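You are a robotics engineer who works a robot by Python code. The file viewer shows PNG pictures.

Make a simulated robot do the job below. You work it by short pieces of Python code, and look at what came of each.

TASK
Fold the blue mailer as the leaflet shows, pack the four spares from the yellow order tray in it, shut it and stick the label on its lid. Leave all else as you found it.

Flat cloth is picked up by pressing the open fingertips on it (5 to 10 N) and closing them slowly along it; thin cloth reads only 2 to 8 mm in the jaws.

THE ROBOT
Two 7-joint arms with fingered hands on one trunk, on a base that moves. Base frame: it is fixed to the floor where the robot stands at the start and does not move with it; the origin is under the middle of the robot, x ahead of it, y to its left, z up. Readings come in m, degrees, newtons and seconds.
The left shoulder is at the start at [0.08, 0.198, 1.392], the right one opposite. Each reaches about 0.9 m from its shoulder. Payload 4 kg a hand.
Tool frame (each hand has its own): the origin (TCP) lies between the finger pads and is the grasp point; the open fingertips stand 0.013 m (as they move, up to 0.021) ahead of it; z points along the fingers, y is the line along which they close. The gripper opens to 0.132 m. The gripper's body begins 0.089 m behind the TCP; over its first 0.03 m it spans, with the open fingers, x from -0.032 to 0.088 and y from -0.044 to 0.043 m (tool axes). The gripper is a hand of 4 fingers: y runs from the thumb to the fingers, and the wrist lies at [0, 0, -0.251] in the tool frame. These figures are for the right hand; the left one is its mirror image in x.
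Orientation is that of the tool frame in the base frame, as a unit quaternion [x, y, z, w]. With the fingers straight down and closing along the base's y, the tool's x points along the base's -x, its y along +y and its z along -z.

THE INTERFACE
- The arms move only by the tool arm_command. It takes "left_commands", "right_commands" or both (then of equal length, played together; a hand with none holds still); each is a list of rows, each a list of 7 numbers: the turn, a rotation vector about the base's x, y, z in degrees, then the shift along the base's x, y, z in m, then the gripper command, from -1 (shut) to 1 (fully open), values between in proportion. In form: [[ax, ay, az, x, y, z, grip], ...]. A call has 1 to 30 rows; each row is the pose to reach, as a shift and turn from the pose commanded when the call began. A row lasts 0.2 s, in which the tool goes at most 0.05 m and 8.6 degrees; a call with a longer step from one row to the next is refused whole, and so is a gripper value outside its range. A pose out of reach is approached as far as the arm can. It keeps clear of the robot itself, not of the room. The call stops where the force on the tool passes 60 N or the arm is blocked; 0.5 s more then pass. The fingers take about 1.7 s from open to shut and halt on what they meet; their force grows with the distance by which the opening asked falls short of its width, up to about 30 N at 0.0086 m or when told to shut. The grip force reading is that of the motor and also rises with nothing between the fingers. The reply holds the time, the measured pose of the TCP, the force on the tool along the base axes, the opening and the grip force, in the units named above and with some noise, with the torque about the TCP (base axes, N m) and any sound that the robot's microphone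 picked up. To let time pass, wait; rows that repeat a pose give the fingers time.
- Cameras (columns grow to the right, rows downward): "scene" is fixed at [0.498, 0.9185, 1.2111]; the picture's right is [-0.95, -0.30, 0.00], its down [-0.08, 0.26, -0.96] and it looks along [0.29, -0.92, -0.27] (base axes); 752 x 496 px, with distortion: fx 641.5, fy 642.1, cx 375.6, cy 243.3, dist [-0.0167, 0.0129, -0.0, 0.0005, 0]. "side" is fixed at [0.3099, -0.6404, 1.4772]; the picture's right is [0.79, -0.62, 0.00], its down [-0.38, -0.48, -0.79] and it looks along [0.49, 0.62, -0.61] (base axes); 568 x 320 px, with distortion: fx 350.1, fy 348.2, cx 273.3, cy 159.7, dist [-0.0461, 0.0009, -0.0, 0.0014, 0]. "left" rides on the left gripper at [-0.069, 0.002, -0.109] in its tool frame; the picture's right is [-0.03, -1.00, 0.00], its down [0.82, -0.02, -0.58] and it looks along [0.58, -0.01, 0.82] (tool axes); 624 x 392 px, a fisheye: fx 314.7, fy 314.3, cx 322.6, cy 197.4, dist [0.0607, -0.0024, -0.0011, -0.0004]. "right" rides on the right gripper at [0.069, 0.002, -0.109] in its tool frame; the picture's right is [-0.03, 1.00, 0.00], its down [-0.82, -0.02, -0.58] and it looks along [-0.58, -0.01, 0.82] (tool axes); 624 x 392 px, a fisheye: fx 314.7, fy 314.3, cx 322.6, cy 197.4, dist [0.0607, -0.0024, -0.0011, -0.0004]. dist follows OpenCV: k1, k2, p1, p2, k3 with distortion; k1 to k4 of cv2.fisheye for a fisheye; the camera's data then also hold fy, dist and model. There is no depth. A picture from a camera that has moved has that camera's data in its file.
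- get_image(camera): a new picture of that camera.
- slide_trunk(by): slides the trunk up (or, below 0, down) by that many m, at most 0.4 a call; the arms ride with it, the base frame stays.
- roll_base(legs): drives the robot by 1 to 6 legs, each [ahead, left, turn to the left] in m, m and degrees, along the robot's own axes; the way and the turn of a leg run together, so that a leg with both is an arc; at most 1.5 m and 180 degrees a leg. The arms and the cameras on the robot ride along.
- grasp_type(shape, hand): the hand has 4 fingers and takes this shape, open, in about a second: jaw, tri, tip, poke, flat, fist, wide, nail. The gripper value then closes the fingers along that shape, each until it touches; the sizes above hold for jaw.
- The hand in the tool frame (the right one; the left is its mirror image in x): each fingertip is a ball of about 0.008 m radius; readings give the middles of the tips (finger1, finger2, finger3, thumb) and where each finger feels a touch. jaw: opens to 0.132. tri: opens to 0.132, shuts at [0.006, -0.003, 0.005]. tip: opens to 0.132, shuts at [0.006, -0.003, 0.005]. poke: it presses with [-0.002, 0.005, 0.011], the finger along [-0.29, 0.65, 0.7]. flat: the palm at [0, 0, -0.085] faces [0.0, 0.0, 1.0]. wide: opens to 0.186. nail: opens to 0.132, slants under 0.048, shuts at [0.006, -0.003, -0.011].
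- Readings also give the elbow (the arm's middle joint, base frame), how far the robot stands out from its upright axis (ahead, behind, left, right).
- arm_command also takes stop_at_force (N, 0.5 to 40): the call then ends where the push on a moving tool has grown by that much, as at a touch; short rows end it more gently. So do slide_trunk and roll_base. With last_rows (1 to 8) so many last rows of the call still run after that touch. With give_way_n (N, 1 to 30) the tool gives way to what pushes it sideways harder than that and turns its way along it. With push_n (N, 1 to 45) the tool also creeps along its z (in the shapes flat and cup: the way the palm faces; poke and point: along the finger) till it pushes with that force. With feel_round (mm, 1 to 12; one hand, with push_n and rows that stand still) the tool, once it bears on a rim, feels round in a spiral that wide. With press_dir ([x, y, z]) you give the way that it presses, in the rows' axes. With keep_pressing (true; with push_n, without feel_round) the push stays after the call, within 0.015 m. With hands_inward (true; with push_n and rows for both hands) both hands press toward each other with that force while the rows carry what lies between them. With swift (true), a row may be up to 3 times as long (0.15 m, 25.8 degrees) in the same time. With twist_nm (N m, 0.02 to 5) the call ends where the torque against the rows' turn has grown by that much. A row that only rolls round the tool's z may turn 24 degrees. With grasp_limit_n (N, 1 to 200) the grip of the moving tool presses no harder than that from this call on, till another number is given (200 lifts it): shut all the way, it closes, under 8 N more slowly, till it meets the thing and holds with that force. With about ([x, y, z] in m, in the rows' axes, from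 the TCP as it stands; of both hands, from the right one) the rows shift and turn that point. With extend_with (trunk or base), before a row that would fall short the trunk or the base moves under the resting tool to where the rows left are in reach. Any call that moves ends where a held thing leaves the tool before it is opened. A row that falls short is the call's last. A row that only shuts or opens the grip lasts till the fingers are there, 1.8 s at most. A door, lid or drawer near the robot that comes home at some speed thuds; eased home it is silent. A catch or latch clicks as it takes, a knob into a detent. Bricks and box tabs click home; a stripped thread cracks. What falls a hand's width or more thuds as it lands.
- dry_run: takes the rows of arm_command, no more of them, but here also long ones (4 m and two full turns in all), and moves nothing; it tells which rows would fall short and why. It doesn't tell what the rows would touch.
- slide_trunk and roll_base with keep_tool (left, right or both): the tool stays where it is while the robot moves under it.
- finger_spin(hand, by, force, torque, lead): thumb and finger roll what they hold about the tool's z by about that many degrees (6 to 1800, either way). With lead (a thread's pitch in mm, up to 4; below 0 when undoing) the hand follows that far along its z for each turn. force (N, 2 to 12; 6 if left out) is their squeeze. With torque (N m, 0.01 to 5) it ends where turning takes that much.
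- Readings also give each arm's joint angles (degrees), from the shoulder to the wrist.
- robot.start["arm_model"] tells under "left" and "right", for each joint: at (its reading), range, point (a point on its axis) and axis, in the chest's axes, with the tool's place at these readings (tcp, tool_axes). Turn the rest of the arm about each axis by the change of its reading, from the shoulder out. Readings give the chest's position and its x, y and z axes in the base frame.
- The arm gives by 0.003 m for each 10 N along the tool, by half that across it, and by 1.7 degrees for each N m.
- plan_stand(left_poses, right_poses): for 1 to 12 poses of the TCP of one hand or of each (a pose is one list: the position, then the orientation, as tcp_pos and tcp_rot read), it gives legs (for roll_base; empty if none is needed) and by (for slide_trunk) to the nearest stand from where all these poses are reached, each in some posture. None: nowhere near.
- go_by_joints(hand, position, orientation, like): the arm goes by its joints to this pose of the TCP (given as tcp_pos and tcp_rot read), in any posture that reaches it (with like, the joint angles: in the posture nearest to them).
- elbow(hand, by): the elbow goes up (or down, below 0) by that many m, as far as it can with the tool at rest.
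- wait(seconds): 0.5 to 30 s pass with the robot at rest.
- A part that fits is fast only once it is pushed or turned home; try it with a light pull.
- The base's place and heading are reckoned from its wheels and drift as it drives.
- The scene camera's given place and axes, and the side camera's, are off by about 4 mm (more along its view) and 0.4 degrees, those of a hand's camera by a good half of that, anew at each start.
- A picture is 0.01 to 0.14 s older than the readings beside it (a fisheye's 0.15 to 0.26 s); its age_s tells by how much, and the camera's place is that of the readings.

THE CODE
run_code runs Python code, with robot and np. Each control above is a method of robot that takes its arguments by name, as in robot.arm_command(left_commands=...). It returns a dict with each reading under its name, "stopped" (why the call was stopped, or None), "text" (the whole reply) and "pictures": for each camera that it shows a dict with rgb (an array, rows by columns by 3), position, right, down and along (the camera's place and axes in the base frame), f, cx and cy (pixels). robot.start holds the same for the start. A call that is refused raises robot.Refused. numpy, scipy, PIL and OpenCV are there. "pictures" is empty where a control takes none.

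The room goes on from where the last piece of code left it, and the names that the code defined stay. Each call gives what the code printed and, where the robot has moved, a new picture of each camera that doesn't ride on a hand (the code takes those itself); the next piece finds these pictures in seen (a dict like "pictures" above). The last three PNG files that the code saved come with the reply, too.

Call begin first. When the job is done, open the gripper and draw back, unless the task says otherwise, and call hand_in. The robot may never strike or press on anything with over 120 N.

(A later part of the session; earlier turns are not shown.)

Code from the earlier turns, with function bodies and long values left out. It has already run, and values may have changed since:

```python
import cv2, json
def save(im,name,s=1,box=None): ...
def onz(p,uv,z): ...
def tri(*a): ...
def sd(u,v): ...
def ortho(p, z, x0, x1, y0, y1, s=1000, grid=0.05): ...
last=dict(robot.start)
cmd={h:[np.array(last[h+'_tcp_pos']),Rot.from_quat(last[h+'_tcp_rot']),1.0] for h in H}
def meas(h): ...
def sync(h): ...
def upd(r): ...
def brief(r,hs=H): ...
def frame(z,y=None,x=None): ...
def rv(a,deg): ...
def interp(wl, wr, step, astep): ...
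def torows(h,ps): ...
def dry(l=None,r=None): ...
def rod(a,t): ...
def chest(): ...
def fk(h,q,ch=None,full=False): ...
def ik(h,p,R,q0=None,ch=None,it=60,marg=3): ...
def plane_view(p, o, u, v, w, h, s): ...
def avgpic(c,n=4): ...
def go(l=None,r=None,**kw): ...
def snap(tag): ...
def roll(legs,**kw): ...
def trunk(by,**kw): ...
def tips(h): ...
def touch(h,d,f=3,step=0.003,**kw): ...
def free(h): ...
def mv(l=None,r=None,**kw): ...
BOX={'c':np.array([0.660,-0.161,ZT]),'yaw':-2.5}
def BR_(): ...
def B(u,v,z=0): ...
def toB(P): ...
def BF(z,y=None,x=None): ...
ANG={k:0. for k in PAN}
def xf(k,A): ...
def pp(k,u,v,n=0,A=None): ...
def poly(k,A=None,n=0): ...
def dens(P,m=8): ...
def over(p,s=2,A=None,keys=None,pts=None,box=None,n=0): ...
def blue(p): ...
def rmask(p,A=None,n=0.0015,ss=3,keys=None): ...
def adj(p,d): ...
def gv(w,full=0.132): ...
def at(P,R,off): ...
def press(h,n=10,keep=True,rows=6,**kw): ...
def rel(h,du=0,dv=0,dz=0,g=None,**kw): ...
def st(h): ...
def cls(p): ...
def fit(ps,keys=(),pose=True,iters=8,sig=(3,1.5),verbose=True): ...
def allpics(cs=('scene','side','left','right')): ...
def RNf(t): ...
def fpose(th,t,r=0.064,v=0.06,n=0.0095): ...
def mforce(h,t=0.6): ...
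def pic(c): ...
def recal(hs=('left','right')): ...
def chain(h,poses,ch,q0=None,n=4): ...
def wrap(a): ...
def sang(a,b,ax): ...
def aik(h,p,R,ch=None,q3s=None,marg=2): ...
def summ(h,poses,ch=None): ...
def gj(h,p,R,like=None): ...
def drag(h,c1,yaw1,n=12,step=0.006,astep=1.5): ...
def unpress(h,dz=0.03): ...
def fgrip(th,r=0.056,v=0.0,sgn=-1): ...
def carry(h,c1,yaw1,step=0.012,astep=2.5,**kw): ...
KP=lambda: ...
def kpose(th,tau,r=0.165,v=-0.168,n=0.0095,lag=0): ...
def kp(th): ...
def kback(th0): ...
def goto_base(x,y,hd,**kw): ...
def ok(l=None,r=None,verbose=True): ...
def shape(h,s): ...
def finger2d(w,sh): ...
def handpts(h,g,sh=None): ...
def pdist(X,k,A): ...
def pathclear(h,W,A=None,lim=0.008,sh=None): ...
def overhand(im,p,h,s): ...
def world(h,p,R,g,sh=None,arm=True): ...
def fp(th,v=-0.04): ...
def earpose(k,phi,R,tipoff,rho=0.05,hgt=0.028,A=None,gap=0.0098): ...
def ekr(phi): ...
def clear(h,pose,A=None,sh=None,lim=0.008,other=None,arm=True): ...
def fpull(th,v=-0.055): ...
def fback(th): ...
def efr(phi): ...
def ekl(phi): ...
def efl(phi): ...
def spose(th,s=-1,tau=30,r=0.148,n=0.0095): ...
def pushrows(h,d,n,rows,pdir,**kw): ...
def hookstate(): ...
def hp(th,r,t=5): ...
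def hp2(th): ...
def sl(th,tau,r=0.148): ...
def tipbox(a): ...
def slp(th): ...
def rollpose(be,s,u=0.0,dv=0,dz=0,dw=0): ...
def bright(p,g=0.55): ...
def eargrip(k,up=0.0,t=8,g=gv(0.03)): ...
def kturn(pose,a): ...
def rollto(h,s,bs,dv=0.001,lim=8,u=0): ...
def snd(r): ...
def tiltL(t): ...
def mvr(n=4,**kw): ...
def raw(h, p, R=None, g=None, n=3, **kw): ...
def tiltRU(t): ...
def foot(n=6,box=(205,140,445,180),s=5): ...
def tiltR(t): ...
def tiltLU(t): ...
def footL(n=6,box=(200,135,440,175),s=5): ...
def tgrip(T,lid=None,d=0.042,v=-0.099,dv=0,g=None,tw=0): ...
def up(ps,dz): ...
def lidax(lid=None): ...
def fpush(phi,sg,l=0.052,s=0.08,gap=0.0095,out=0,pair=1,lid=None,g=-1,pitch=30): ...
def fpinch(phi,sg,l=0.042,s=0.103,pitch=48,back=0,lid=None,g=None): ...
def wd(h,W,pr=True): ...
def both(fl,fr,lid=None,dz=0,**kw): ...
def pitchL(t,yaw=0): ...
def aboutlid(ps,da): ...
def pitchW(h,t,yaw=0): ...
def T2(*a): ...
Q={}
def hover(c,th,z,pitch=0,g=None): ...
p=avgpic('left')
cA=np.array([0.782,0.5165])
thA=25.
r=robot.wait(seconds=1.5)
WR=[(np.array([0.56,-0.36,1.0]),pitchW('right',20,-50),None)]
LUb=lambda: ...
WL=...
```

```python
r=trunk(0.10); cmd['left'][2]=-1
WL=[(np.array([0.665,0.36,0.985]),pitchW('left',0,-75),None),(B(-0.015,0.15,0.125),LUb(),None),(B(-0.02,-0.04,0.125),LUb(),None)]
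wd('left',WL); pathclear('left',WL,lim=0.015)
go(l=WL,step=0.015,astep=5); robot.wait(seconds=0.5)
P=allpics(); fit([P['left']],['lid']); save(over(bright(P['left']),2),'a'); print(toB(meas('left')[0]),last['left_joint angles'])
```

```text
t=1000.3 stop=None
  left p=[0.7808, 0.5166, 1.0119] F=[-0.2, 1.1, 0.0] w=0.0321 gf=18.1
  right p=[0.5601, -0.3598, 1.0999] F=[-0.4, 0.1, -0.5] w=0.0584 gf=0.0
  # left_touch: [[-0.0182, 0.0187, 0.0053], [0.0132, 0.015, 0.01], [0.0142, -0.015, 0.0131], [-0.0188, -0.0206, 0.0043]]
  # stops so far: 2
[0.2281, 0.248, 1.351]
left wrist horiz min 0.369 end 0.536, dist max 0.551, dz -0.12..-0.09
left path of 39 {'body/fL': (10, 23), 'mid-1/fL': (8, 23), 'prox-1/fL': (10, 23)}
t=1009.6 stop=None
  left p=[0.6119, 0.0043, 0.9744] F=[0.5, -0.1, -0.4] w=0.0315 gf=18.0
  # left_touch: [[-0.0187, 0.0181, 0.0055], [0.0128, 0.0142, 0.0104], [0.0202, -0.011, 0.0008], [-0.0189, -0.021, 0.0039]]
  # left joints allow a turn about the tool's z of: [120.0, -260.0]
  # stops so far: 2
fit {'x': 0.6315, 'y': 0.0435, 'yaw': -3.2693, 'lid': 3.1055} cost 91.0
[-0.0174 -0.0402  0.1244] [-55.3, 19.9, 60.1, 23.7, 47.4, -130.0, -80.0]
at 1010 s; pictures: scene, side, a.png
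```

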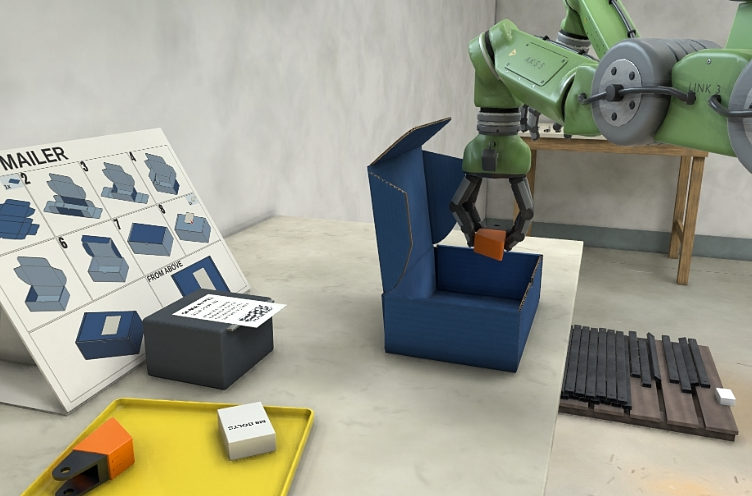

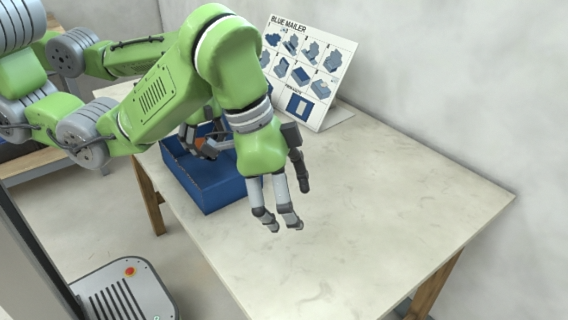

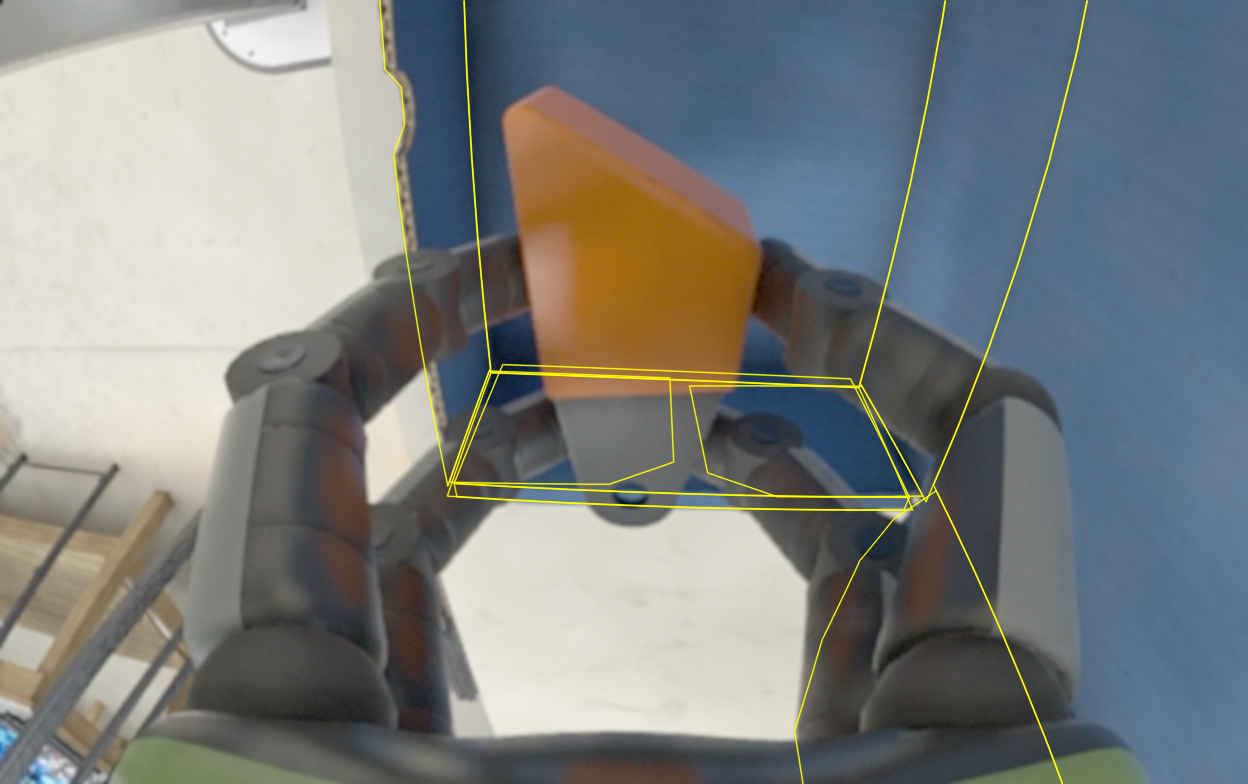

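```python
ANG['lid']=-4.5; BOX['yaw']=-2.5; BOX['c']=np.array([0.633,0.044,0.85])
print(clear('left',(B(-0.016,-0.056,0.022),LUb(),gv(0.052)),lim=0.012))
go(l=[(B(-0.016,-0.056,0.10),LUb(),None),(B(-0.016,-0.056,0.034),LUb(),None)],step=0.01,quiet=True)
r=touch('left',[0,0,-0.016],f=2,step=0.002); print(toB(meas('left')[0]),snd(r))
r=mvr(l=(None,None,gv(0.052)),grasp_limit_n=200); r=robot.wait(seconds=0.6); upd(r); brief(r,['left']); sync('left')
go(l=(B(-0.016,-0.056,0.05),LUb(),None),step=0.006,quiet=True)
go(l=(B(-0.02,-0.03,0.125),LUb(),None),step=0.012,quiet=True)
save(over(bright(pic('left')),2,keys=['floor','F']),'a')
```

```text
{'tip+1/floor': 4, 'dist+1/floor': 12, 'tip-1/floor': 4, 'dist-1/floor': 12, 'mid+1/F': 5, 'prox+1/F': 9, 'tip+1/table': 7, 'tip-1/table': 7}
t=1014.9 stop=stopped in row 8 (left hand): the force on the tool changed by as much as was asked; the commanded pose now lies on the row's line, as far along as the tool got
  left p=[0.6149, -0.0114, 0.8715] F=[-0.1, -1.1, -0.1] w=0.0318 gf=18.1
  # left_touch: [[-0.0183, 0.0185, 0.0037], [0.0127, 0.0145, 0.0108], [0.0194, -0.0114, 0.0013], [-0.0193, -0.0223, 0.0048]]
  # left joints allow a turn about the tool's z of: [80.0, -260.0]
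  # stops so far: 2
  # stopped in row 8 (left hand): the force on the tool changed by as much as was asked; the commanded pose now lies on the row's line, as far along as the tool got
[-0.0157 -0.0561  0.0215] ["stopped in row 8 (left hand): the force on the tool changed by as much as was asked; the commanded pose now lies on the row's line, as far along as the tool got"]
t=1017.1 stop=None
  left p=[0.6146, -0.0113, 0.8712] F=[-0.2, -0.1, 1.0] w=0.0510 gf=0.1
  # left_mean force: [0.22, -0.01, 0.12]
  # right_mean force: [0.2, 0.2, 0.14]
  # stops so far: 2
at 1021 s; pictures: scene, side, a.png
```

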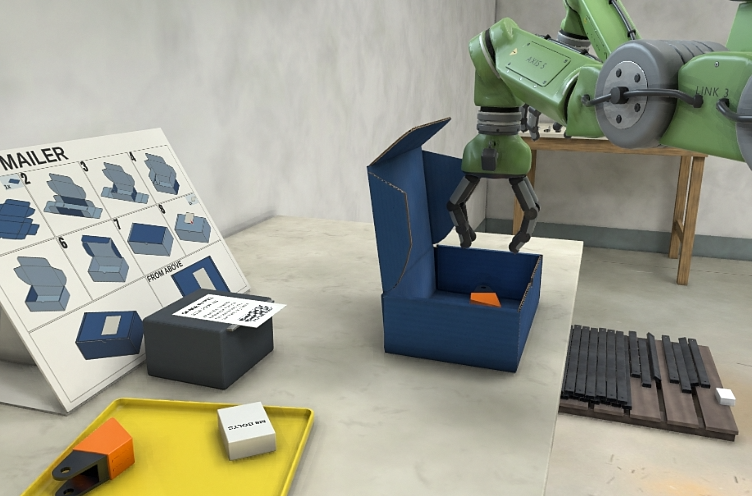

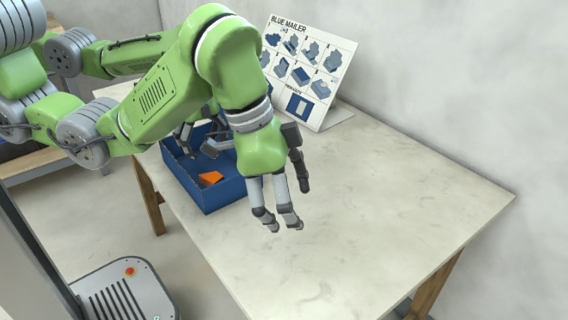

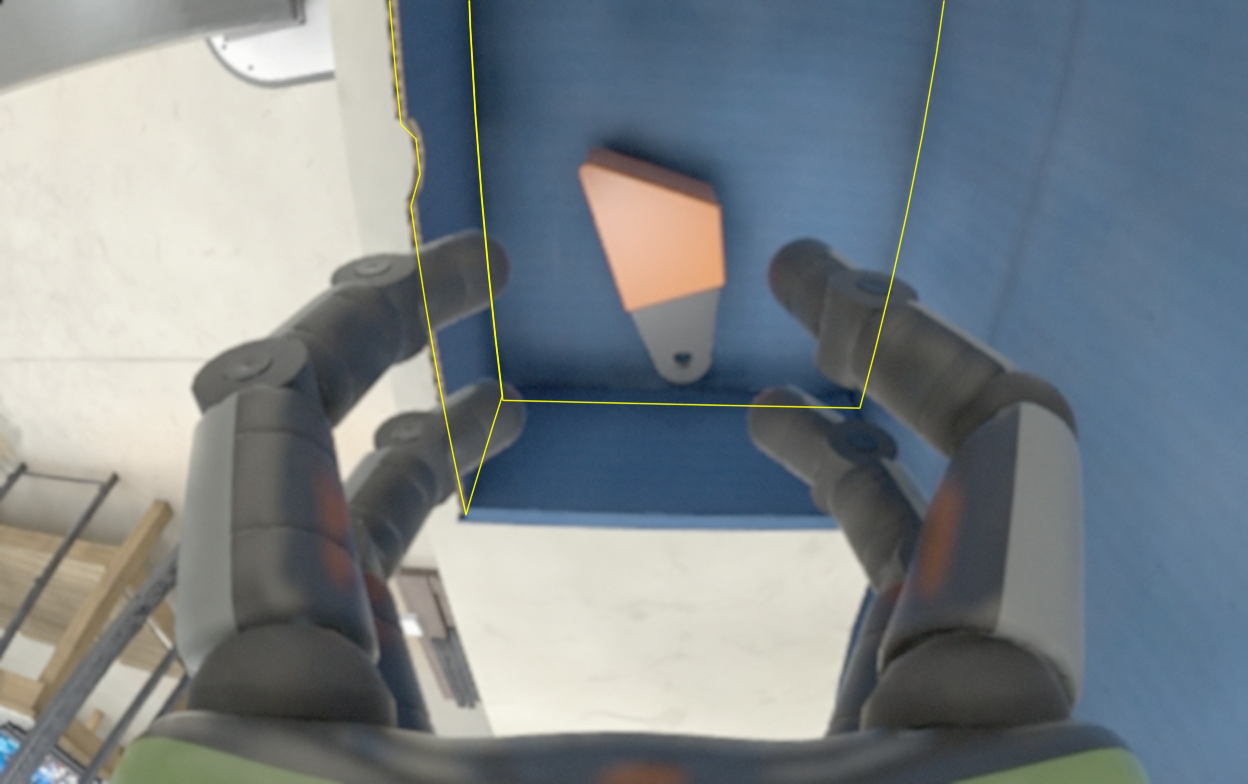

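```python
back=lambda: [(B(-0.025,0.15,0.125),LUb(),None),(np.array([0.665,0.36,0.995]),pitchW('left',0,-80),None),(np.array([0.80,0.48,1.03]),pitchW('left',0,-85),None)]
go(l=back(),step=0.02,astep=5,quiet=True)
r=trunk(-0.08)
cB=np.array([0.899,0.5035]); thB=1.
go(l=hover(cB,thB,0.925,g=gv(0.052)),step=0.015,astep=5); robot.wait(seconds=0.5)
p=avgpic('left'); save(over(p,2,keys=[],pts=np.array([Q[k] for k in Q if k[0] in 'brw'])),'a')
save(ortho(p,0.878,0.82,0.98,0.42,0.62,3500,0.02),'b')
```

```text
t=1028.7 stop=None
  left p=[0.7995, 0.4807, 0.9513] F=[0.2, 0.1, 0.6] w=0.0510 gf=0.1
  right p=[0.5607, -0.3611, 1.0211] F=[-0.1, 0.5, 0.0] w=0.0584 gf=0.0
  # stops so far: 2
[0.2283, 0.2468, 1.2654]
t=1030.9 stop=None
  left p=[0.8984, 0.5036, 0.9246] F=[-1.2, -0.2, 0.5] w=0.0510 gf=0.0
  # left joints allow a turn about the tool's z of: [40.0, -310.0]
  # stops so far: 2
at 1031 s; pictures: scene, side, a.png, b.png
```

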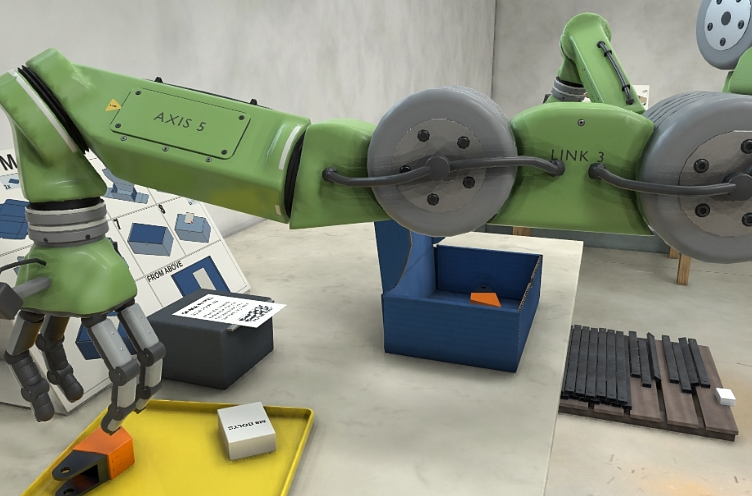

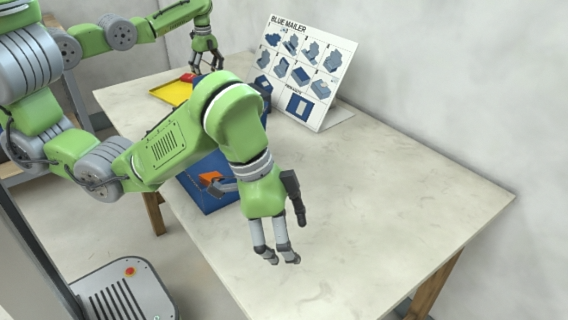

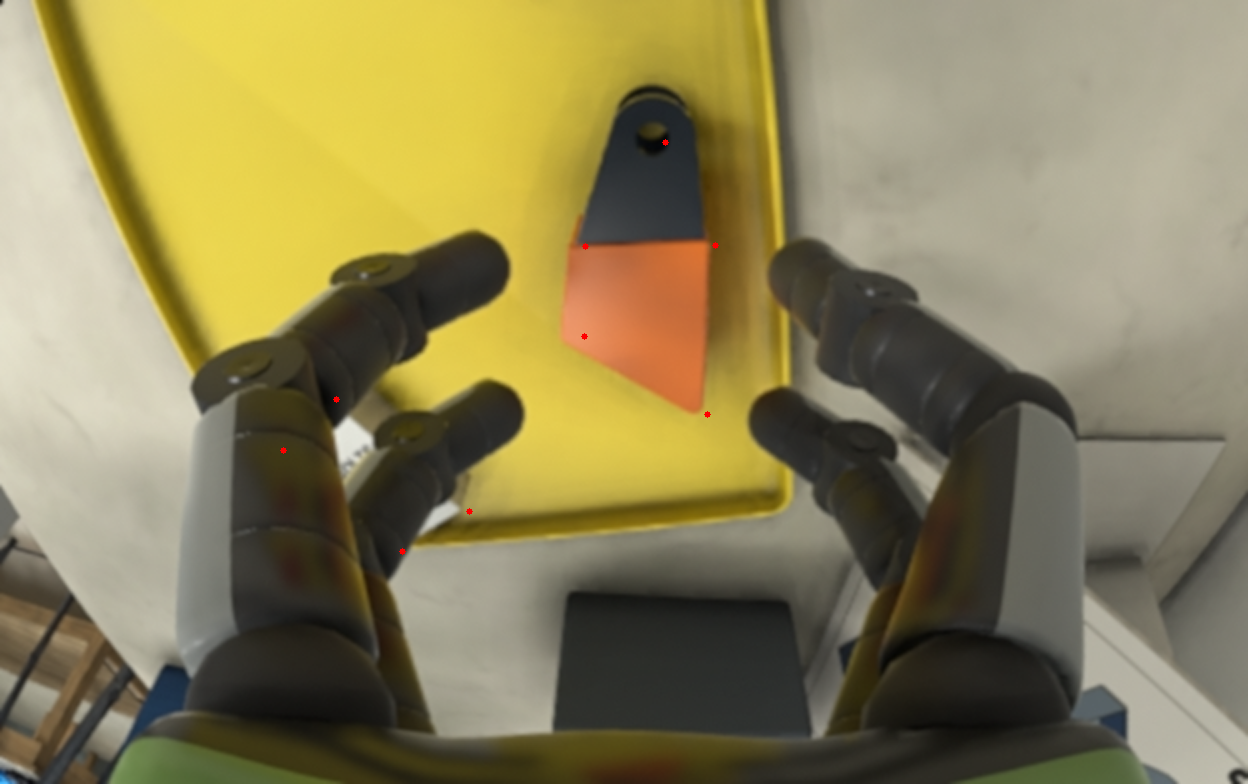

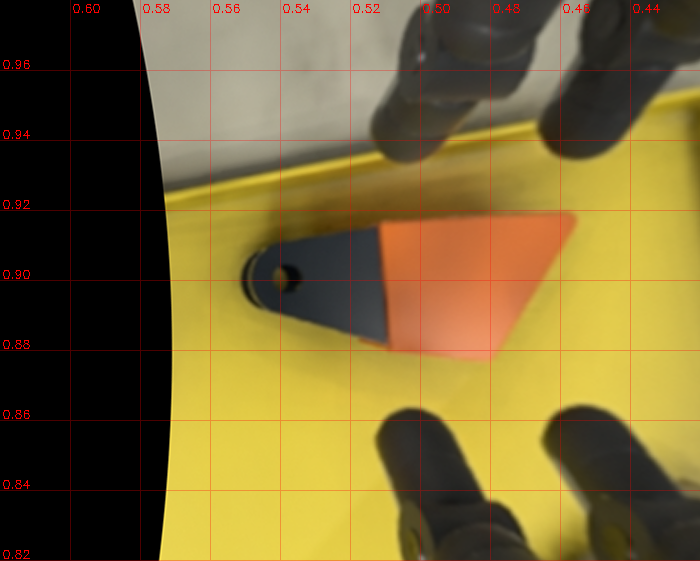

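```python
cB=np.array([0.8985,0.504]); thB=-0.5
go(l=hover(cB,thB,0.893),step=0.01,quiet=True)
r=touch('left',[0,0,-0.020],f=3,step=0.003)
r=mvr(l=(None,None,-1),grasp_limit_n=18); r=robot.wait(seconds=1.0); upd(r); brief(r,['left'])
r=mvr(l=(cmd['left'][0]+[-0.005,0,0.035],),step=0.006); r=robot.wait(seconds=0.5); upd(r); brief(r,['left'])
save(pic('left'),'a',2)
if 0.02<last['left_grip_width']<0.045:
    r=mvr(l=(np.array([0.82,0.49,0.93]),None,None),step=0.012)
    r=trunk(0.08); cmd['left'][2]=-1
    WL=[(np.array([0.665,0.36,0.99]),pitchW('left',0,-88),None),(B(-0.025,0.17,0.125),LUb(),None),(B(-0.02,0.055,0.125),LUb(),None)]
    wd('left',WL); pathclear('left',WL,lim=0.012)
    go(l=WL,step=0.015,astep=5); robot.wait(seconds=0.5)
    save(over(bright(pic('left')),2,keys=['floor','F','K']),'b')
```

```text
t=1034.7 stop=stopped in row 7 (left hand): the force on the tool changed by as much as was asked; the commanded pose now lies on the row's line, as far along as the tool got
  left p=[0.9003, 0.5024, 0.8788] F=[0.0, -0.3, 0.6] w=0.0510 gf=0.0
  # left_touch: [-, -, -, [-0.0186, -0.0376, 0.0138]]
  # left joints allow a turn about the tool's z of: [30.0, -320.0]
  # stops so far: 2
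  # stopped in row 7 (left hand): the force on the tool changed by as much as was asked; the commanded pose now lies on the row's line, as far along as the tool got
t=1037.0 stop=None
  left p=[0.8992, 0.5031, 0.877] F=[-0.5, -0.1, -0.6] w=0.0300 gf=12.3
  # left_mean force: [0.01, 0.11, -0.01]
  # left_touch: [[-0.0138, 0.0169, 0.004], [0.0189, 0.0197, 0.0053], [0.0189, -0.0212, 0.0043], [-0.0175, -0.0152, 0.0038]]
  # right_mean force: [0.14, -0.09, -0.03]
  # stops so far: 2
t=1039.1 stop=None
  left p=[0.8955, 0.5043, 0.915] F=[-0.5, -0.4, -0.5] w=0.0300 gf=12.9
  # left_mean force: [0.02, -0.21, -0.42]
  # left_touch: [[-0.0141, 0.0172, 0.0037], [0.0186, 0.0203, 0.0053], [0.0198, -0.0211, 0.0042], [-0.0169, -0.0157, 0.0048]]
  # right_mean force: [0.02, -0.03, 0.23]
  # stops so far: 2
t=1042.5 stop=None
  left p=[0.818, 0.4919, 1.009] F=[-1.4, -0.7, -0.5] w=0.0289 gf=12.8
  right p=[0.5608, -0.361, 1.0998] F=[-0.1, -0.2, -0.1] w=0.0584 gf=0.1
  # left_touch: [[-0.0151, 0.0174, 0.0034], [0.019, 0.0201, 0.0053], [0.019, -0.0219, 0.0049], [-0.0166, -0.0146, 0.0047]]
  # stops so far: 2
[0.2279, 0.2474, 1.3438]
left wrist horiz min 0.368 end 0.464, dist max 0.507, dz -0.12..-0.09
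left path of 33 {}
t=1049.9 stop=None
  left p=[0.6162, 0.0996, 0.9744] F=[0.1, -0.2, -0.2] w=0.0284 gf=17.5
  # left_touch: [[-0.0162, 0.0165, 0.0002], [0.0188, 0.0214, 0.0051], [0.0188, -0.0205, 0.0049], [-0.0177, -0.0141, 0.0048]]
  # left joints allow a turn about the tool's z of: [110.0, -260.0]
  # stops so far: 2
at 1050 s; pictures: scene, side, a.png, b.png
```

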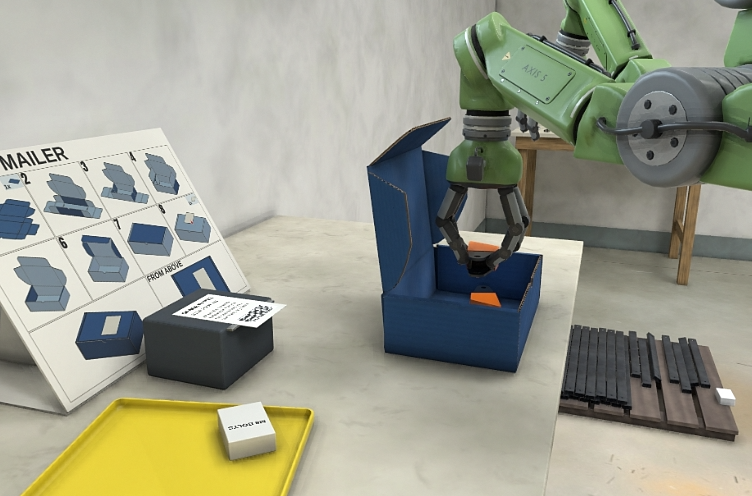

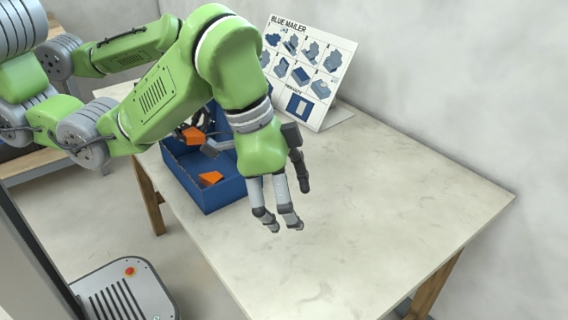

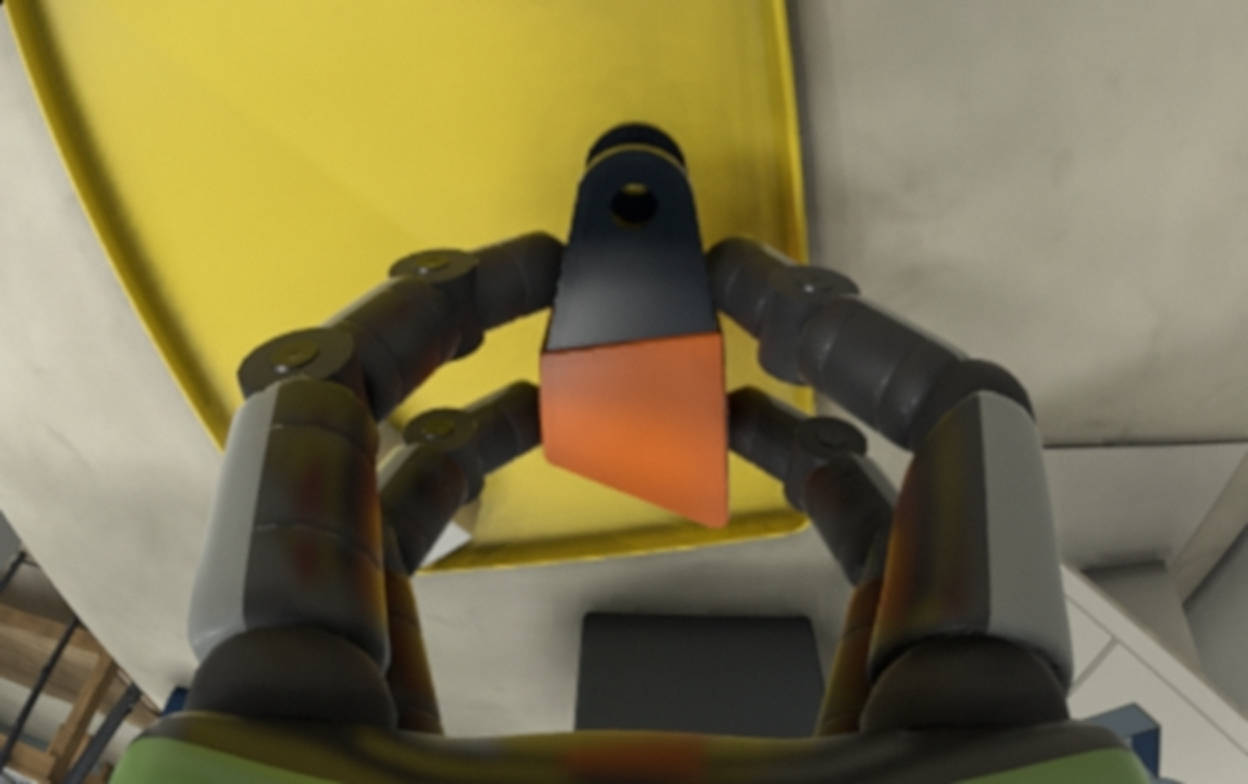

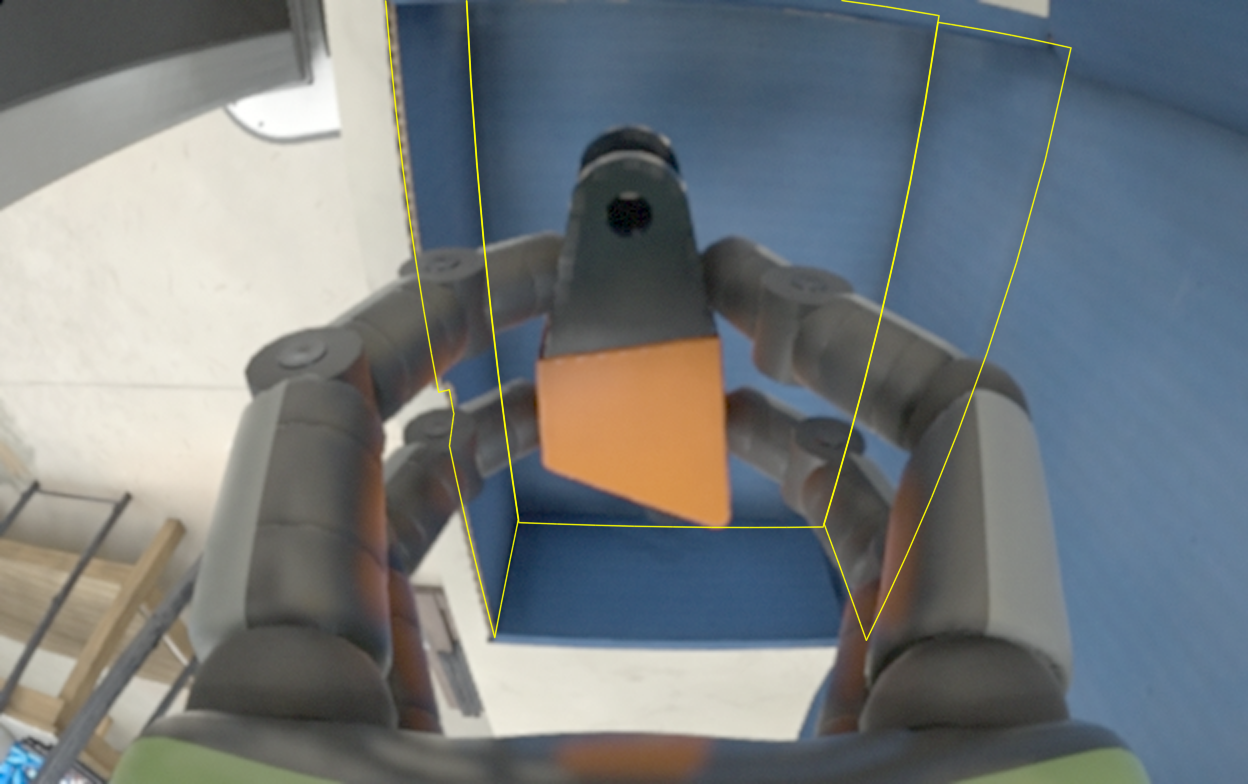

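```python
go(l=[(B(-0.018,0.053,0.10),LUb(),None),(B(-0.018,0.053,0.038),LUb(),None)],step=0.01,quiet=True)
r=touch('left',[0,0,-0.018],f=2,step=0.002); print(toB(meas('left')[0]))
r=mvr(l=(None,None,gv(0.050)),grasp_limit_n=200); r=robot.wait(seconds=0.6); upd(r); print(snd(r)); sync('left')
go(l=(B(-0.018,0.053,0.055),LUb(),None),step=0.006,quiet=True)
go(l=(B(-0.02,0.03,0.125),LUb(),None),step=0.012,quiet=True); robot.wait(seconds=0.5)
p=pic('left'); save(over(bright(p),2,keys=['floor','F']),'a')
go(l=back()[:2],step=0.02,astep=5,quiet=True)
cW=np.array([0.7985,0.4105]); thW=39.7
go(l=hover(cW,thW,0.925,pitch=0,g=gv(0.06)),step=0.015,astep=5); robot.wait(seconds=0.5)
V5=avgpic('left'); save(over(V5,2,keys=[],pts=np.array([Q[k] for k in Q if k[0] in 'wt'])),'b')
```

```text
t=1055.0 stop=stopped in row 8 (left hand): the force on the tool changed by as much as was asked; the commanded pose now lies on the row's line, as far along as the tool got
  left p=[0.6187, 0.0977, 0.877] F=[0.0, 0.6, 1.0] w=0.0284 gf=18.5
  # left_touch: [[-0.0162, 0.017, 0.0005], [0.0187, 0.0216, 0.0052], [0.0197, -0.02, 0.0047], [-0.0164, -0.0138, 0.0046]]
  # left joints allow a turn about the tool's z of: [90.0, -270.0]
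  # stops so far: 2
  # stopped in row 8 (left hand): the force on the tool changed by as much as was asked; the commanded pose now lies on the row's line, as far along as the tool got
[-0.0166  0.053   0.027 ]
[]
t=1066.9 stop=None
  left p=[0.7997, 0.4099, 0.9248] F=[0.9, 0.3, 0.6] w=0.0591 gf=0.2
  # left joints allow a turn about the tool's z of: [110.0, -270.0]
  # stops so far: 2
at 1067 s; pictures: scene, side, a.png, b.png
```

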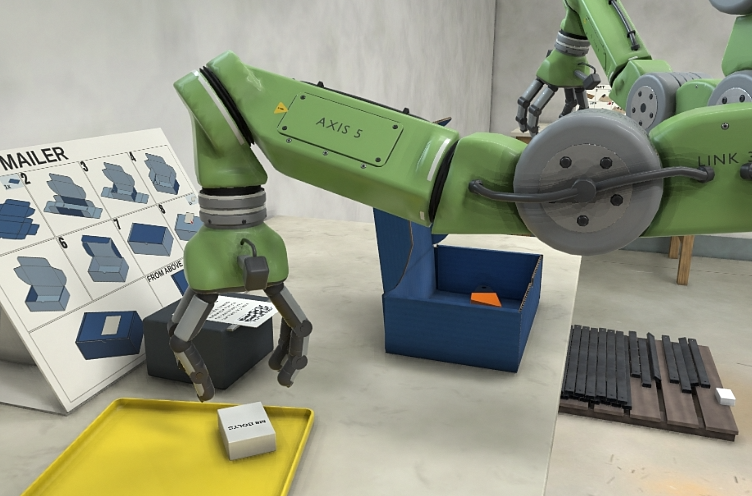

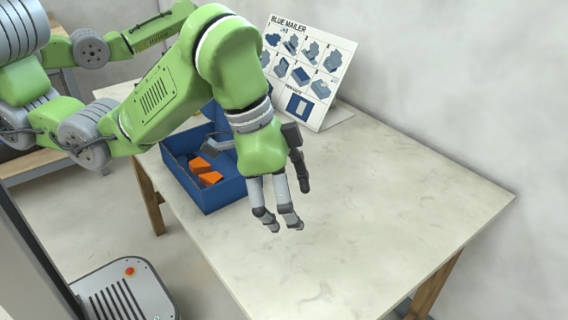

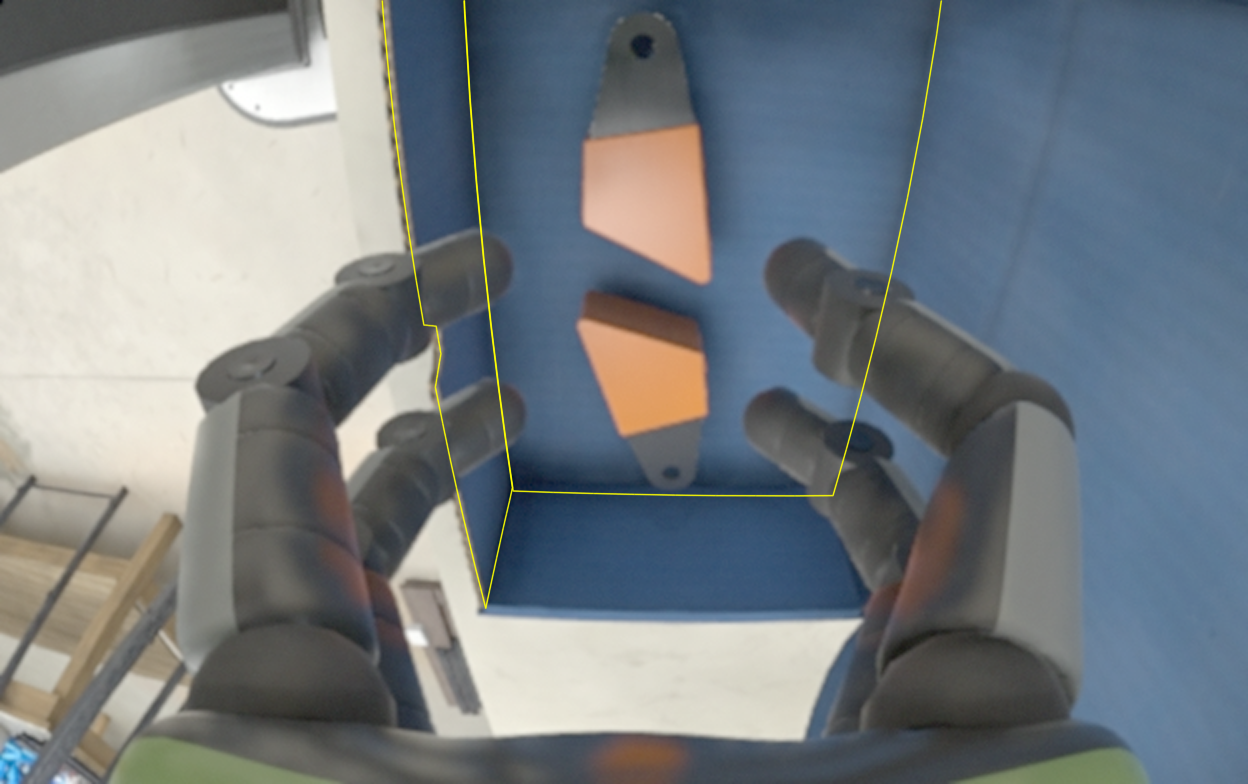

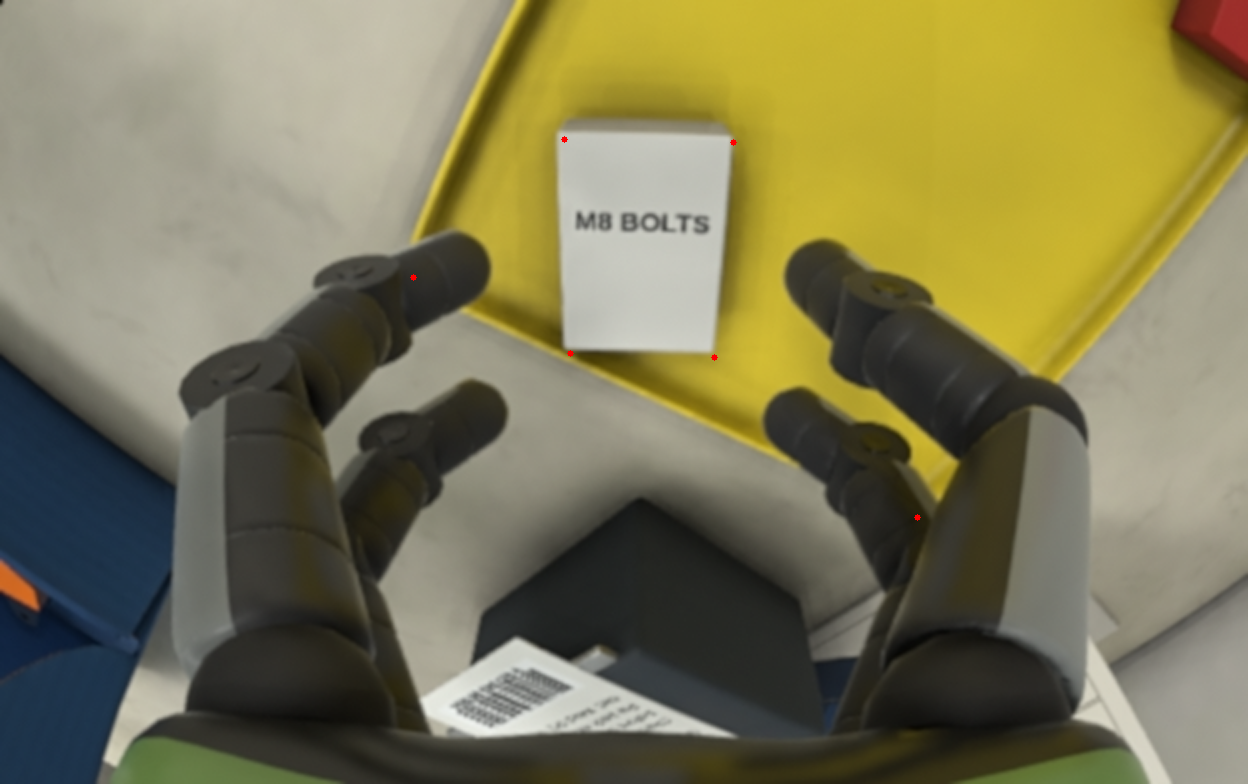

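```python
cs=np.array([onz(V5,((x+.5)/2-.5,(y+.5)/2-.5),0.872) for x,y in ((557,129),(730,135),(714,352),(564,348))]); print(cs,cs.mean(0))
d=(cs[0]+cs[1]-cs[2]-cs[3])/2; print(np.degrees(np.arctan2(d[1],d[0])),np.linalg.norm(d),np.linalg.norm(cs[0]-cs[1]))
def tipsat(ps,w):
    return np.array([ps[0]+ps[1].apply([x,y*(w/2+0.008),0.005]) for x in (-.018,.018) for y in (-1,1)])
def orthotips(p,z,box,T,s=3500):
    im=ortho(p,z,*box,s,0.02)
    for t in T: cv2.circle(im,(int((box[3]-t[1])*s),int((box[1]-t[0])*s)),int(0.009*s),(0,0,255),1)
    return im
c=cs.mean(0)+d/np.linalg.norm(d)*0.006; thW=np.degrees(np.arctan2(d[1],d[0]))-90
ps=hover(c,thW,0.868,pitch=4); T=tipsat(ps,0.055); print(T)
save(orthotips(V5,0.865,(0.72,0.88,0.33,0.49),T),'a')
```

```text
[[0.7595 0.4229 0.872 ]
 [0.7936 0.4503 0.872 ]
 [0.8352 0.401  0.872 ]
 [0.8003 0.3726 0.872 ]] [0.7971 0.4117 0.872 ]
129.61600420861555 0.06459547845847835 0.04373286335291381
[[0.8094 0.4525 0.8618]
 [0.7547 0.4072 0.8618]
 [0.8323 0.4248 0.8643]
 [0.7776 0.3796 0.8643]]
at 1067 s; pictures: a.png
```

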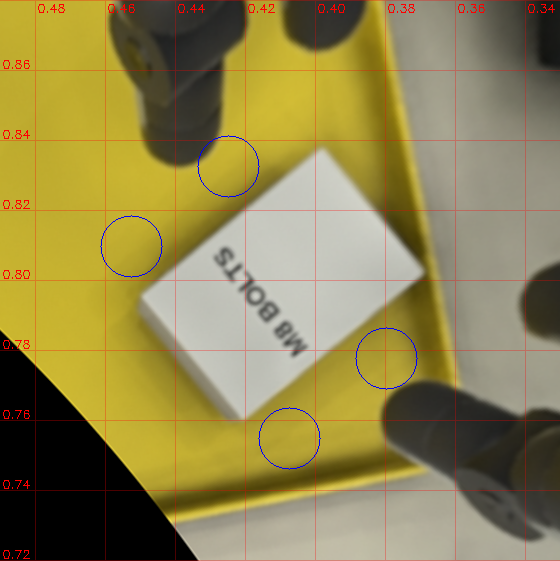

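```python
go(l=hover(c,thW,0.888,pitch=4,g=gv(0.055)),step=0.008,quiet=True)
r=touch('left',[0,0,-0.0185],f=3,step=0.003)
r=mvr(l=(None,None,-1),grasp_limit_n=14); r=robot.wait(seconds=1.0); upd(r); brief(r,['left'])
r=mvr(l=(cmd['left'][0]+[0,0,0.035],),step=0.006); r=robot.wait(seconds=1.0); upd(r); brief(r,['left'])
save(pic('left'),'a',2)
def toBack(v,u=0.041,pit=10):
    return [(np.array([0.73,0.39,0.98]),None,None),(np.array([0.64,0.31,0.99]),pitchW('left',10,-20),None),(B(-0.03,0.15,0.125),pitchL(pit),None),(B(-0.03,v,0.12),pitchL(pit),None),(B(u-0.008,v,0.10),pitchL(pit),None),(B(u,v,0.035),pitchL(pit),None)]
WL=toBack(-0.04); wd('left',WL); pathclear('left',WL,lim=0.012); print(ok(WL,None))
print(clear('left',(B(0.041,-0.04,0.021),pitchL(10),gv(0.056)),lim=0.015))
```

```text
t=1071.1 stop=stopped in row 7 (left hand): the force on the tool changed by as much as was asked; the commanded pose now lies on the row's line, as far along as the tool got
  left p=[0.7941, 0.4163, 0.8713] F=[-0.5, 0.3, 0.3] w=0.0544 gf=0.1
  # left_touch: [[-0.0232, 0.0356, 0.014], -, -, -]
  # left joints allow a turn about the tool's z of: [80.0, -280.0]
  # stops so far: 2
  # stopped in row 7 (left hand): the force on the tool changed by as much as was asked; the commanded pose now lies on the row's line, as far along as the tool got
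t=1073.0 stop=None
  left p=[0.7941, 0.4164, 0.8708] F=[0.2, -0.7, -0.6] w=0.0399 gf=14.1
  # left_mean force: [0.08, -0.11, 0.21]
  # left_touch: [[-0.0183, 0.0242, 0.0046], [0.0181, 0.0226, 0.0052], [0.0195, -0.0215, 0.0052], [-0.0177, -0.0214, 0.0049]]
  # right_mean force: [-0.28, 0.08, 0.0]
  # stops so far: 2
t=1075.6 stop=None
  left p=[0.7937, 0.4166, 0.9059] F=[-0.7, -0.3, 0.0] w=0.0399 gf=13.9
  # left_mean force: [0.15, -0.03, -0.55]
  # left_touch: [[-0.0196, 0.0243, 0.0044], [0.0179, 0.0224, 0.0047], [0.0193, -0.0212, 0.0055], [-0.0185, -0.0211, 0.005]]
  # right_mean force: [-0.04, -0.09, -0.13]
  # stops so far: 2
left wrist horiz min 0.317 end 0.547, dist max 0.580, dz -0.19..-0.09
left path of 47 {'wrist/T': (4, 46)}
True
{'tip+1/floor': 0, 'dist+1/floor': 8, 'tip-1/floor': 0, 'dist-1/floor': 8, 'wrist/T': 6, 'tip+1/table': 3, 'dist+1/table': 11, 'tip-1/table': 3, 'dist-1/table': 11}
at 1076 s; pictures: scene, side, a.png
```

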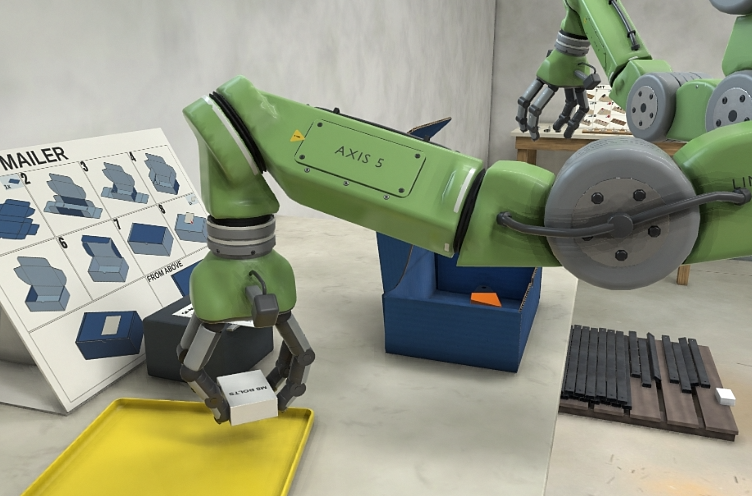

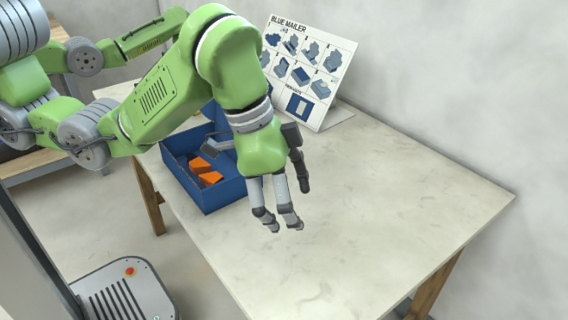

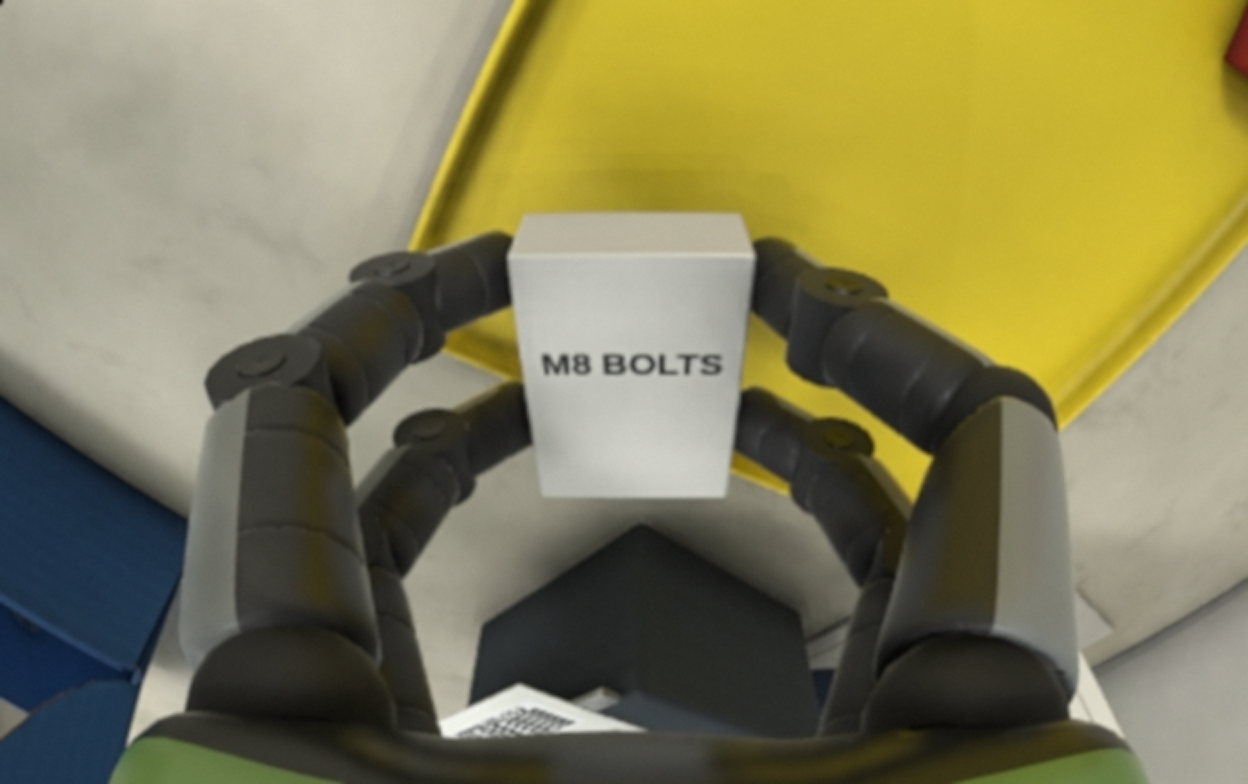

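```python
WL=toBack(-0.042,u=0.038,pit=11)
go(l=WL[:5],step=0.015,astep=5); robot.wait(seconds=0.5)
p=pic('left'); save(over(bright(p),2,keys=['floor','F','K','IR','IL']),'a'); save(pic('scene'),'b',3,box=(330,20,600,380))
```

```text
t=1085.1 stop=None
  left p=[0.6616, 0.0006, 0.9491] F=[0.0, -0.5, -0.7] w=0.0399 gf=13.9
  # left_touch: [[-0.0189, 0.0239, 0.0053], [0.0177, 0.0233, 0.005], [0.0193, -0.0218, 0.0054], [-0.0177, -0.0202, 0.0052]]
  # left joints allow a turn about the tool's z of: [180.0, -170.0]
  # stops so far: 2
at 1086 s; pictures: scene, side, a.png, b.png
```

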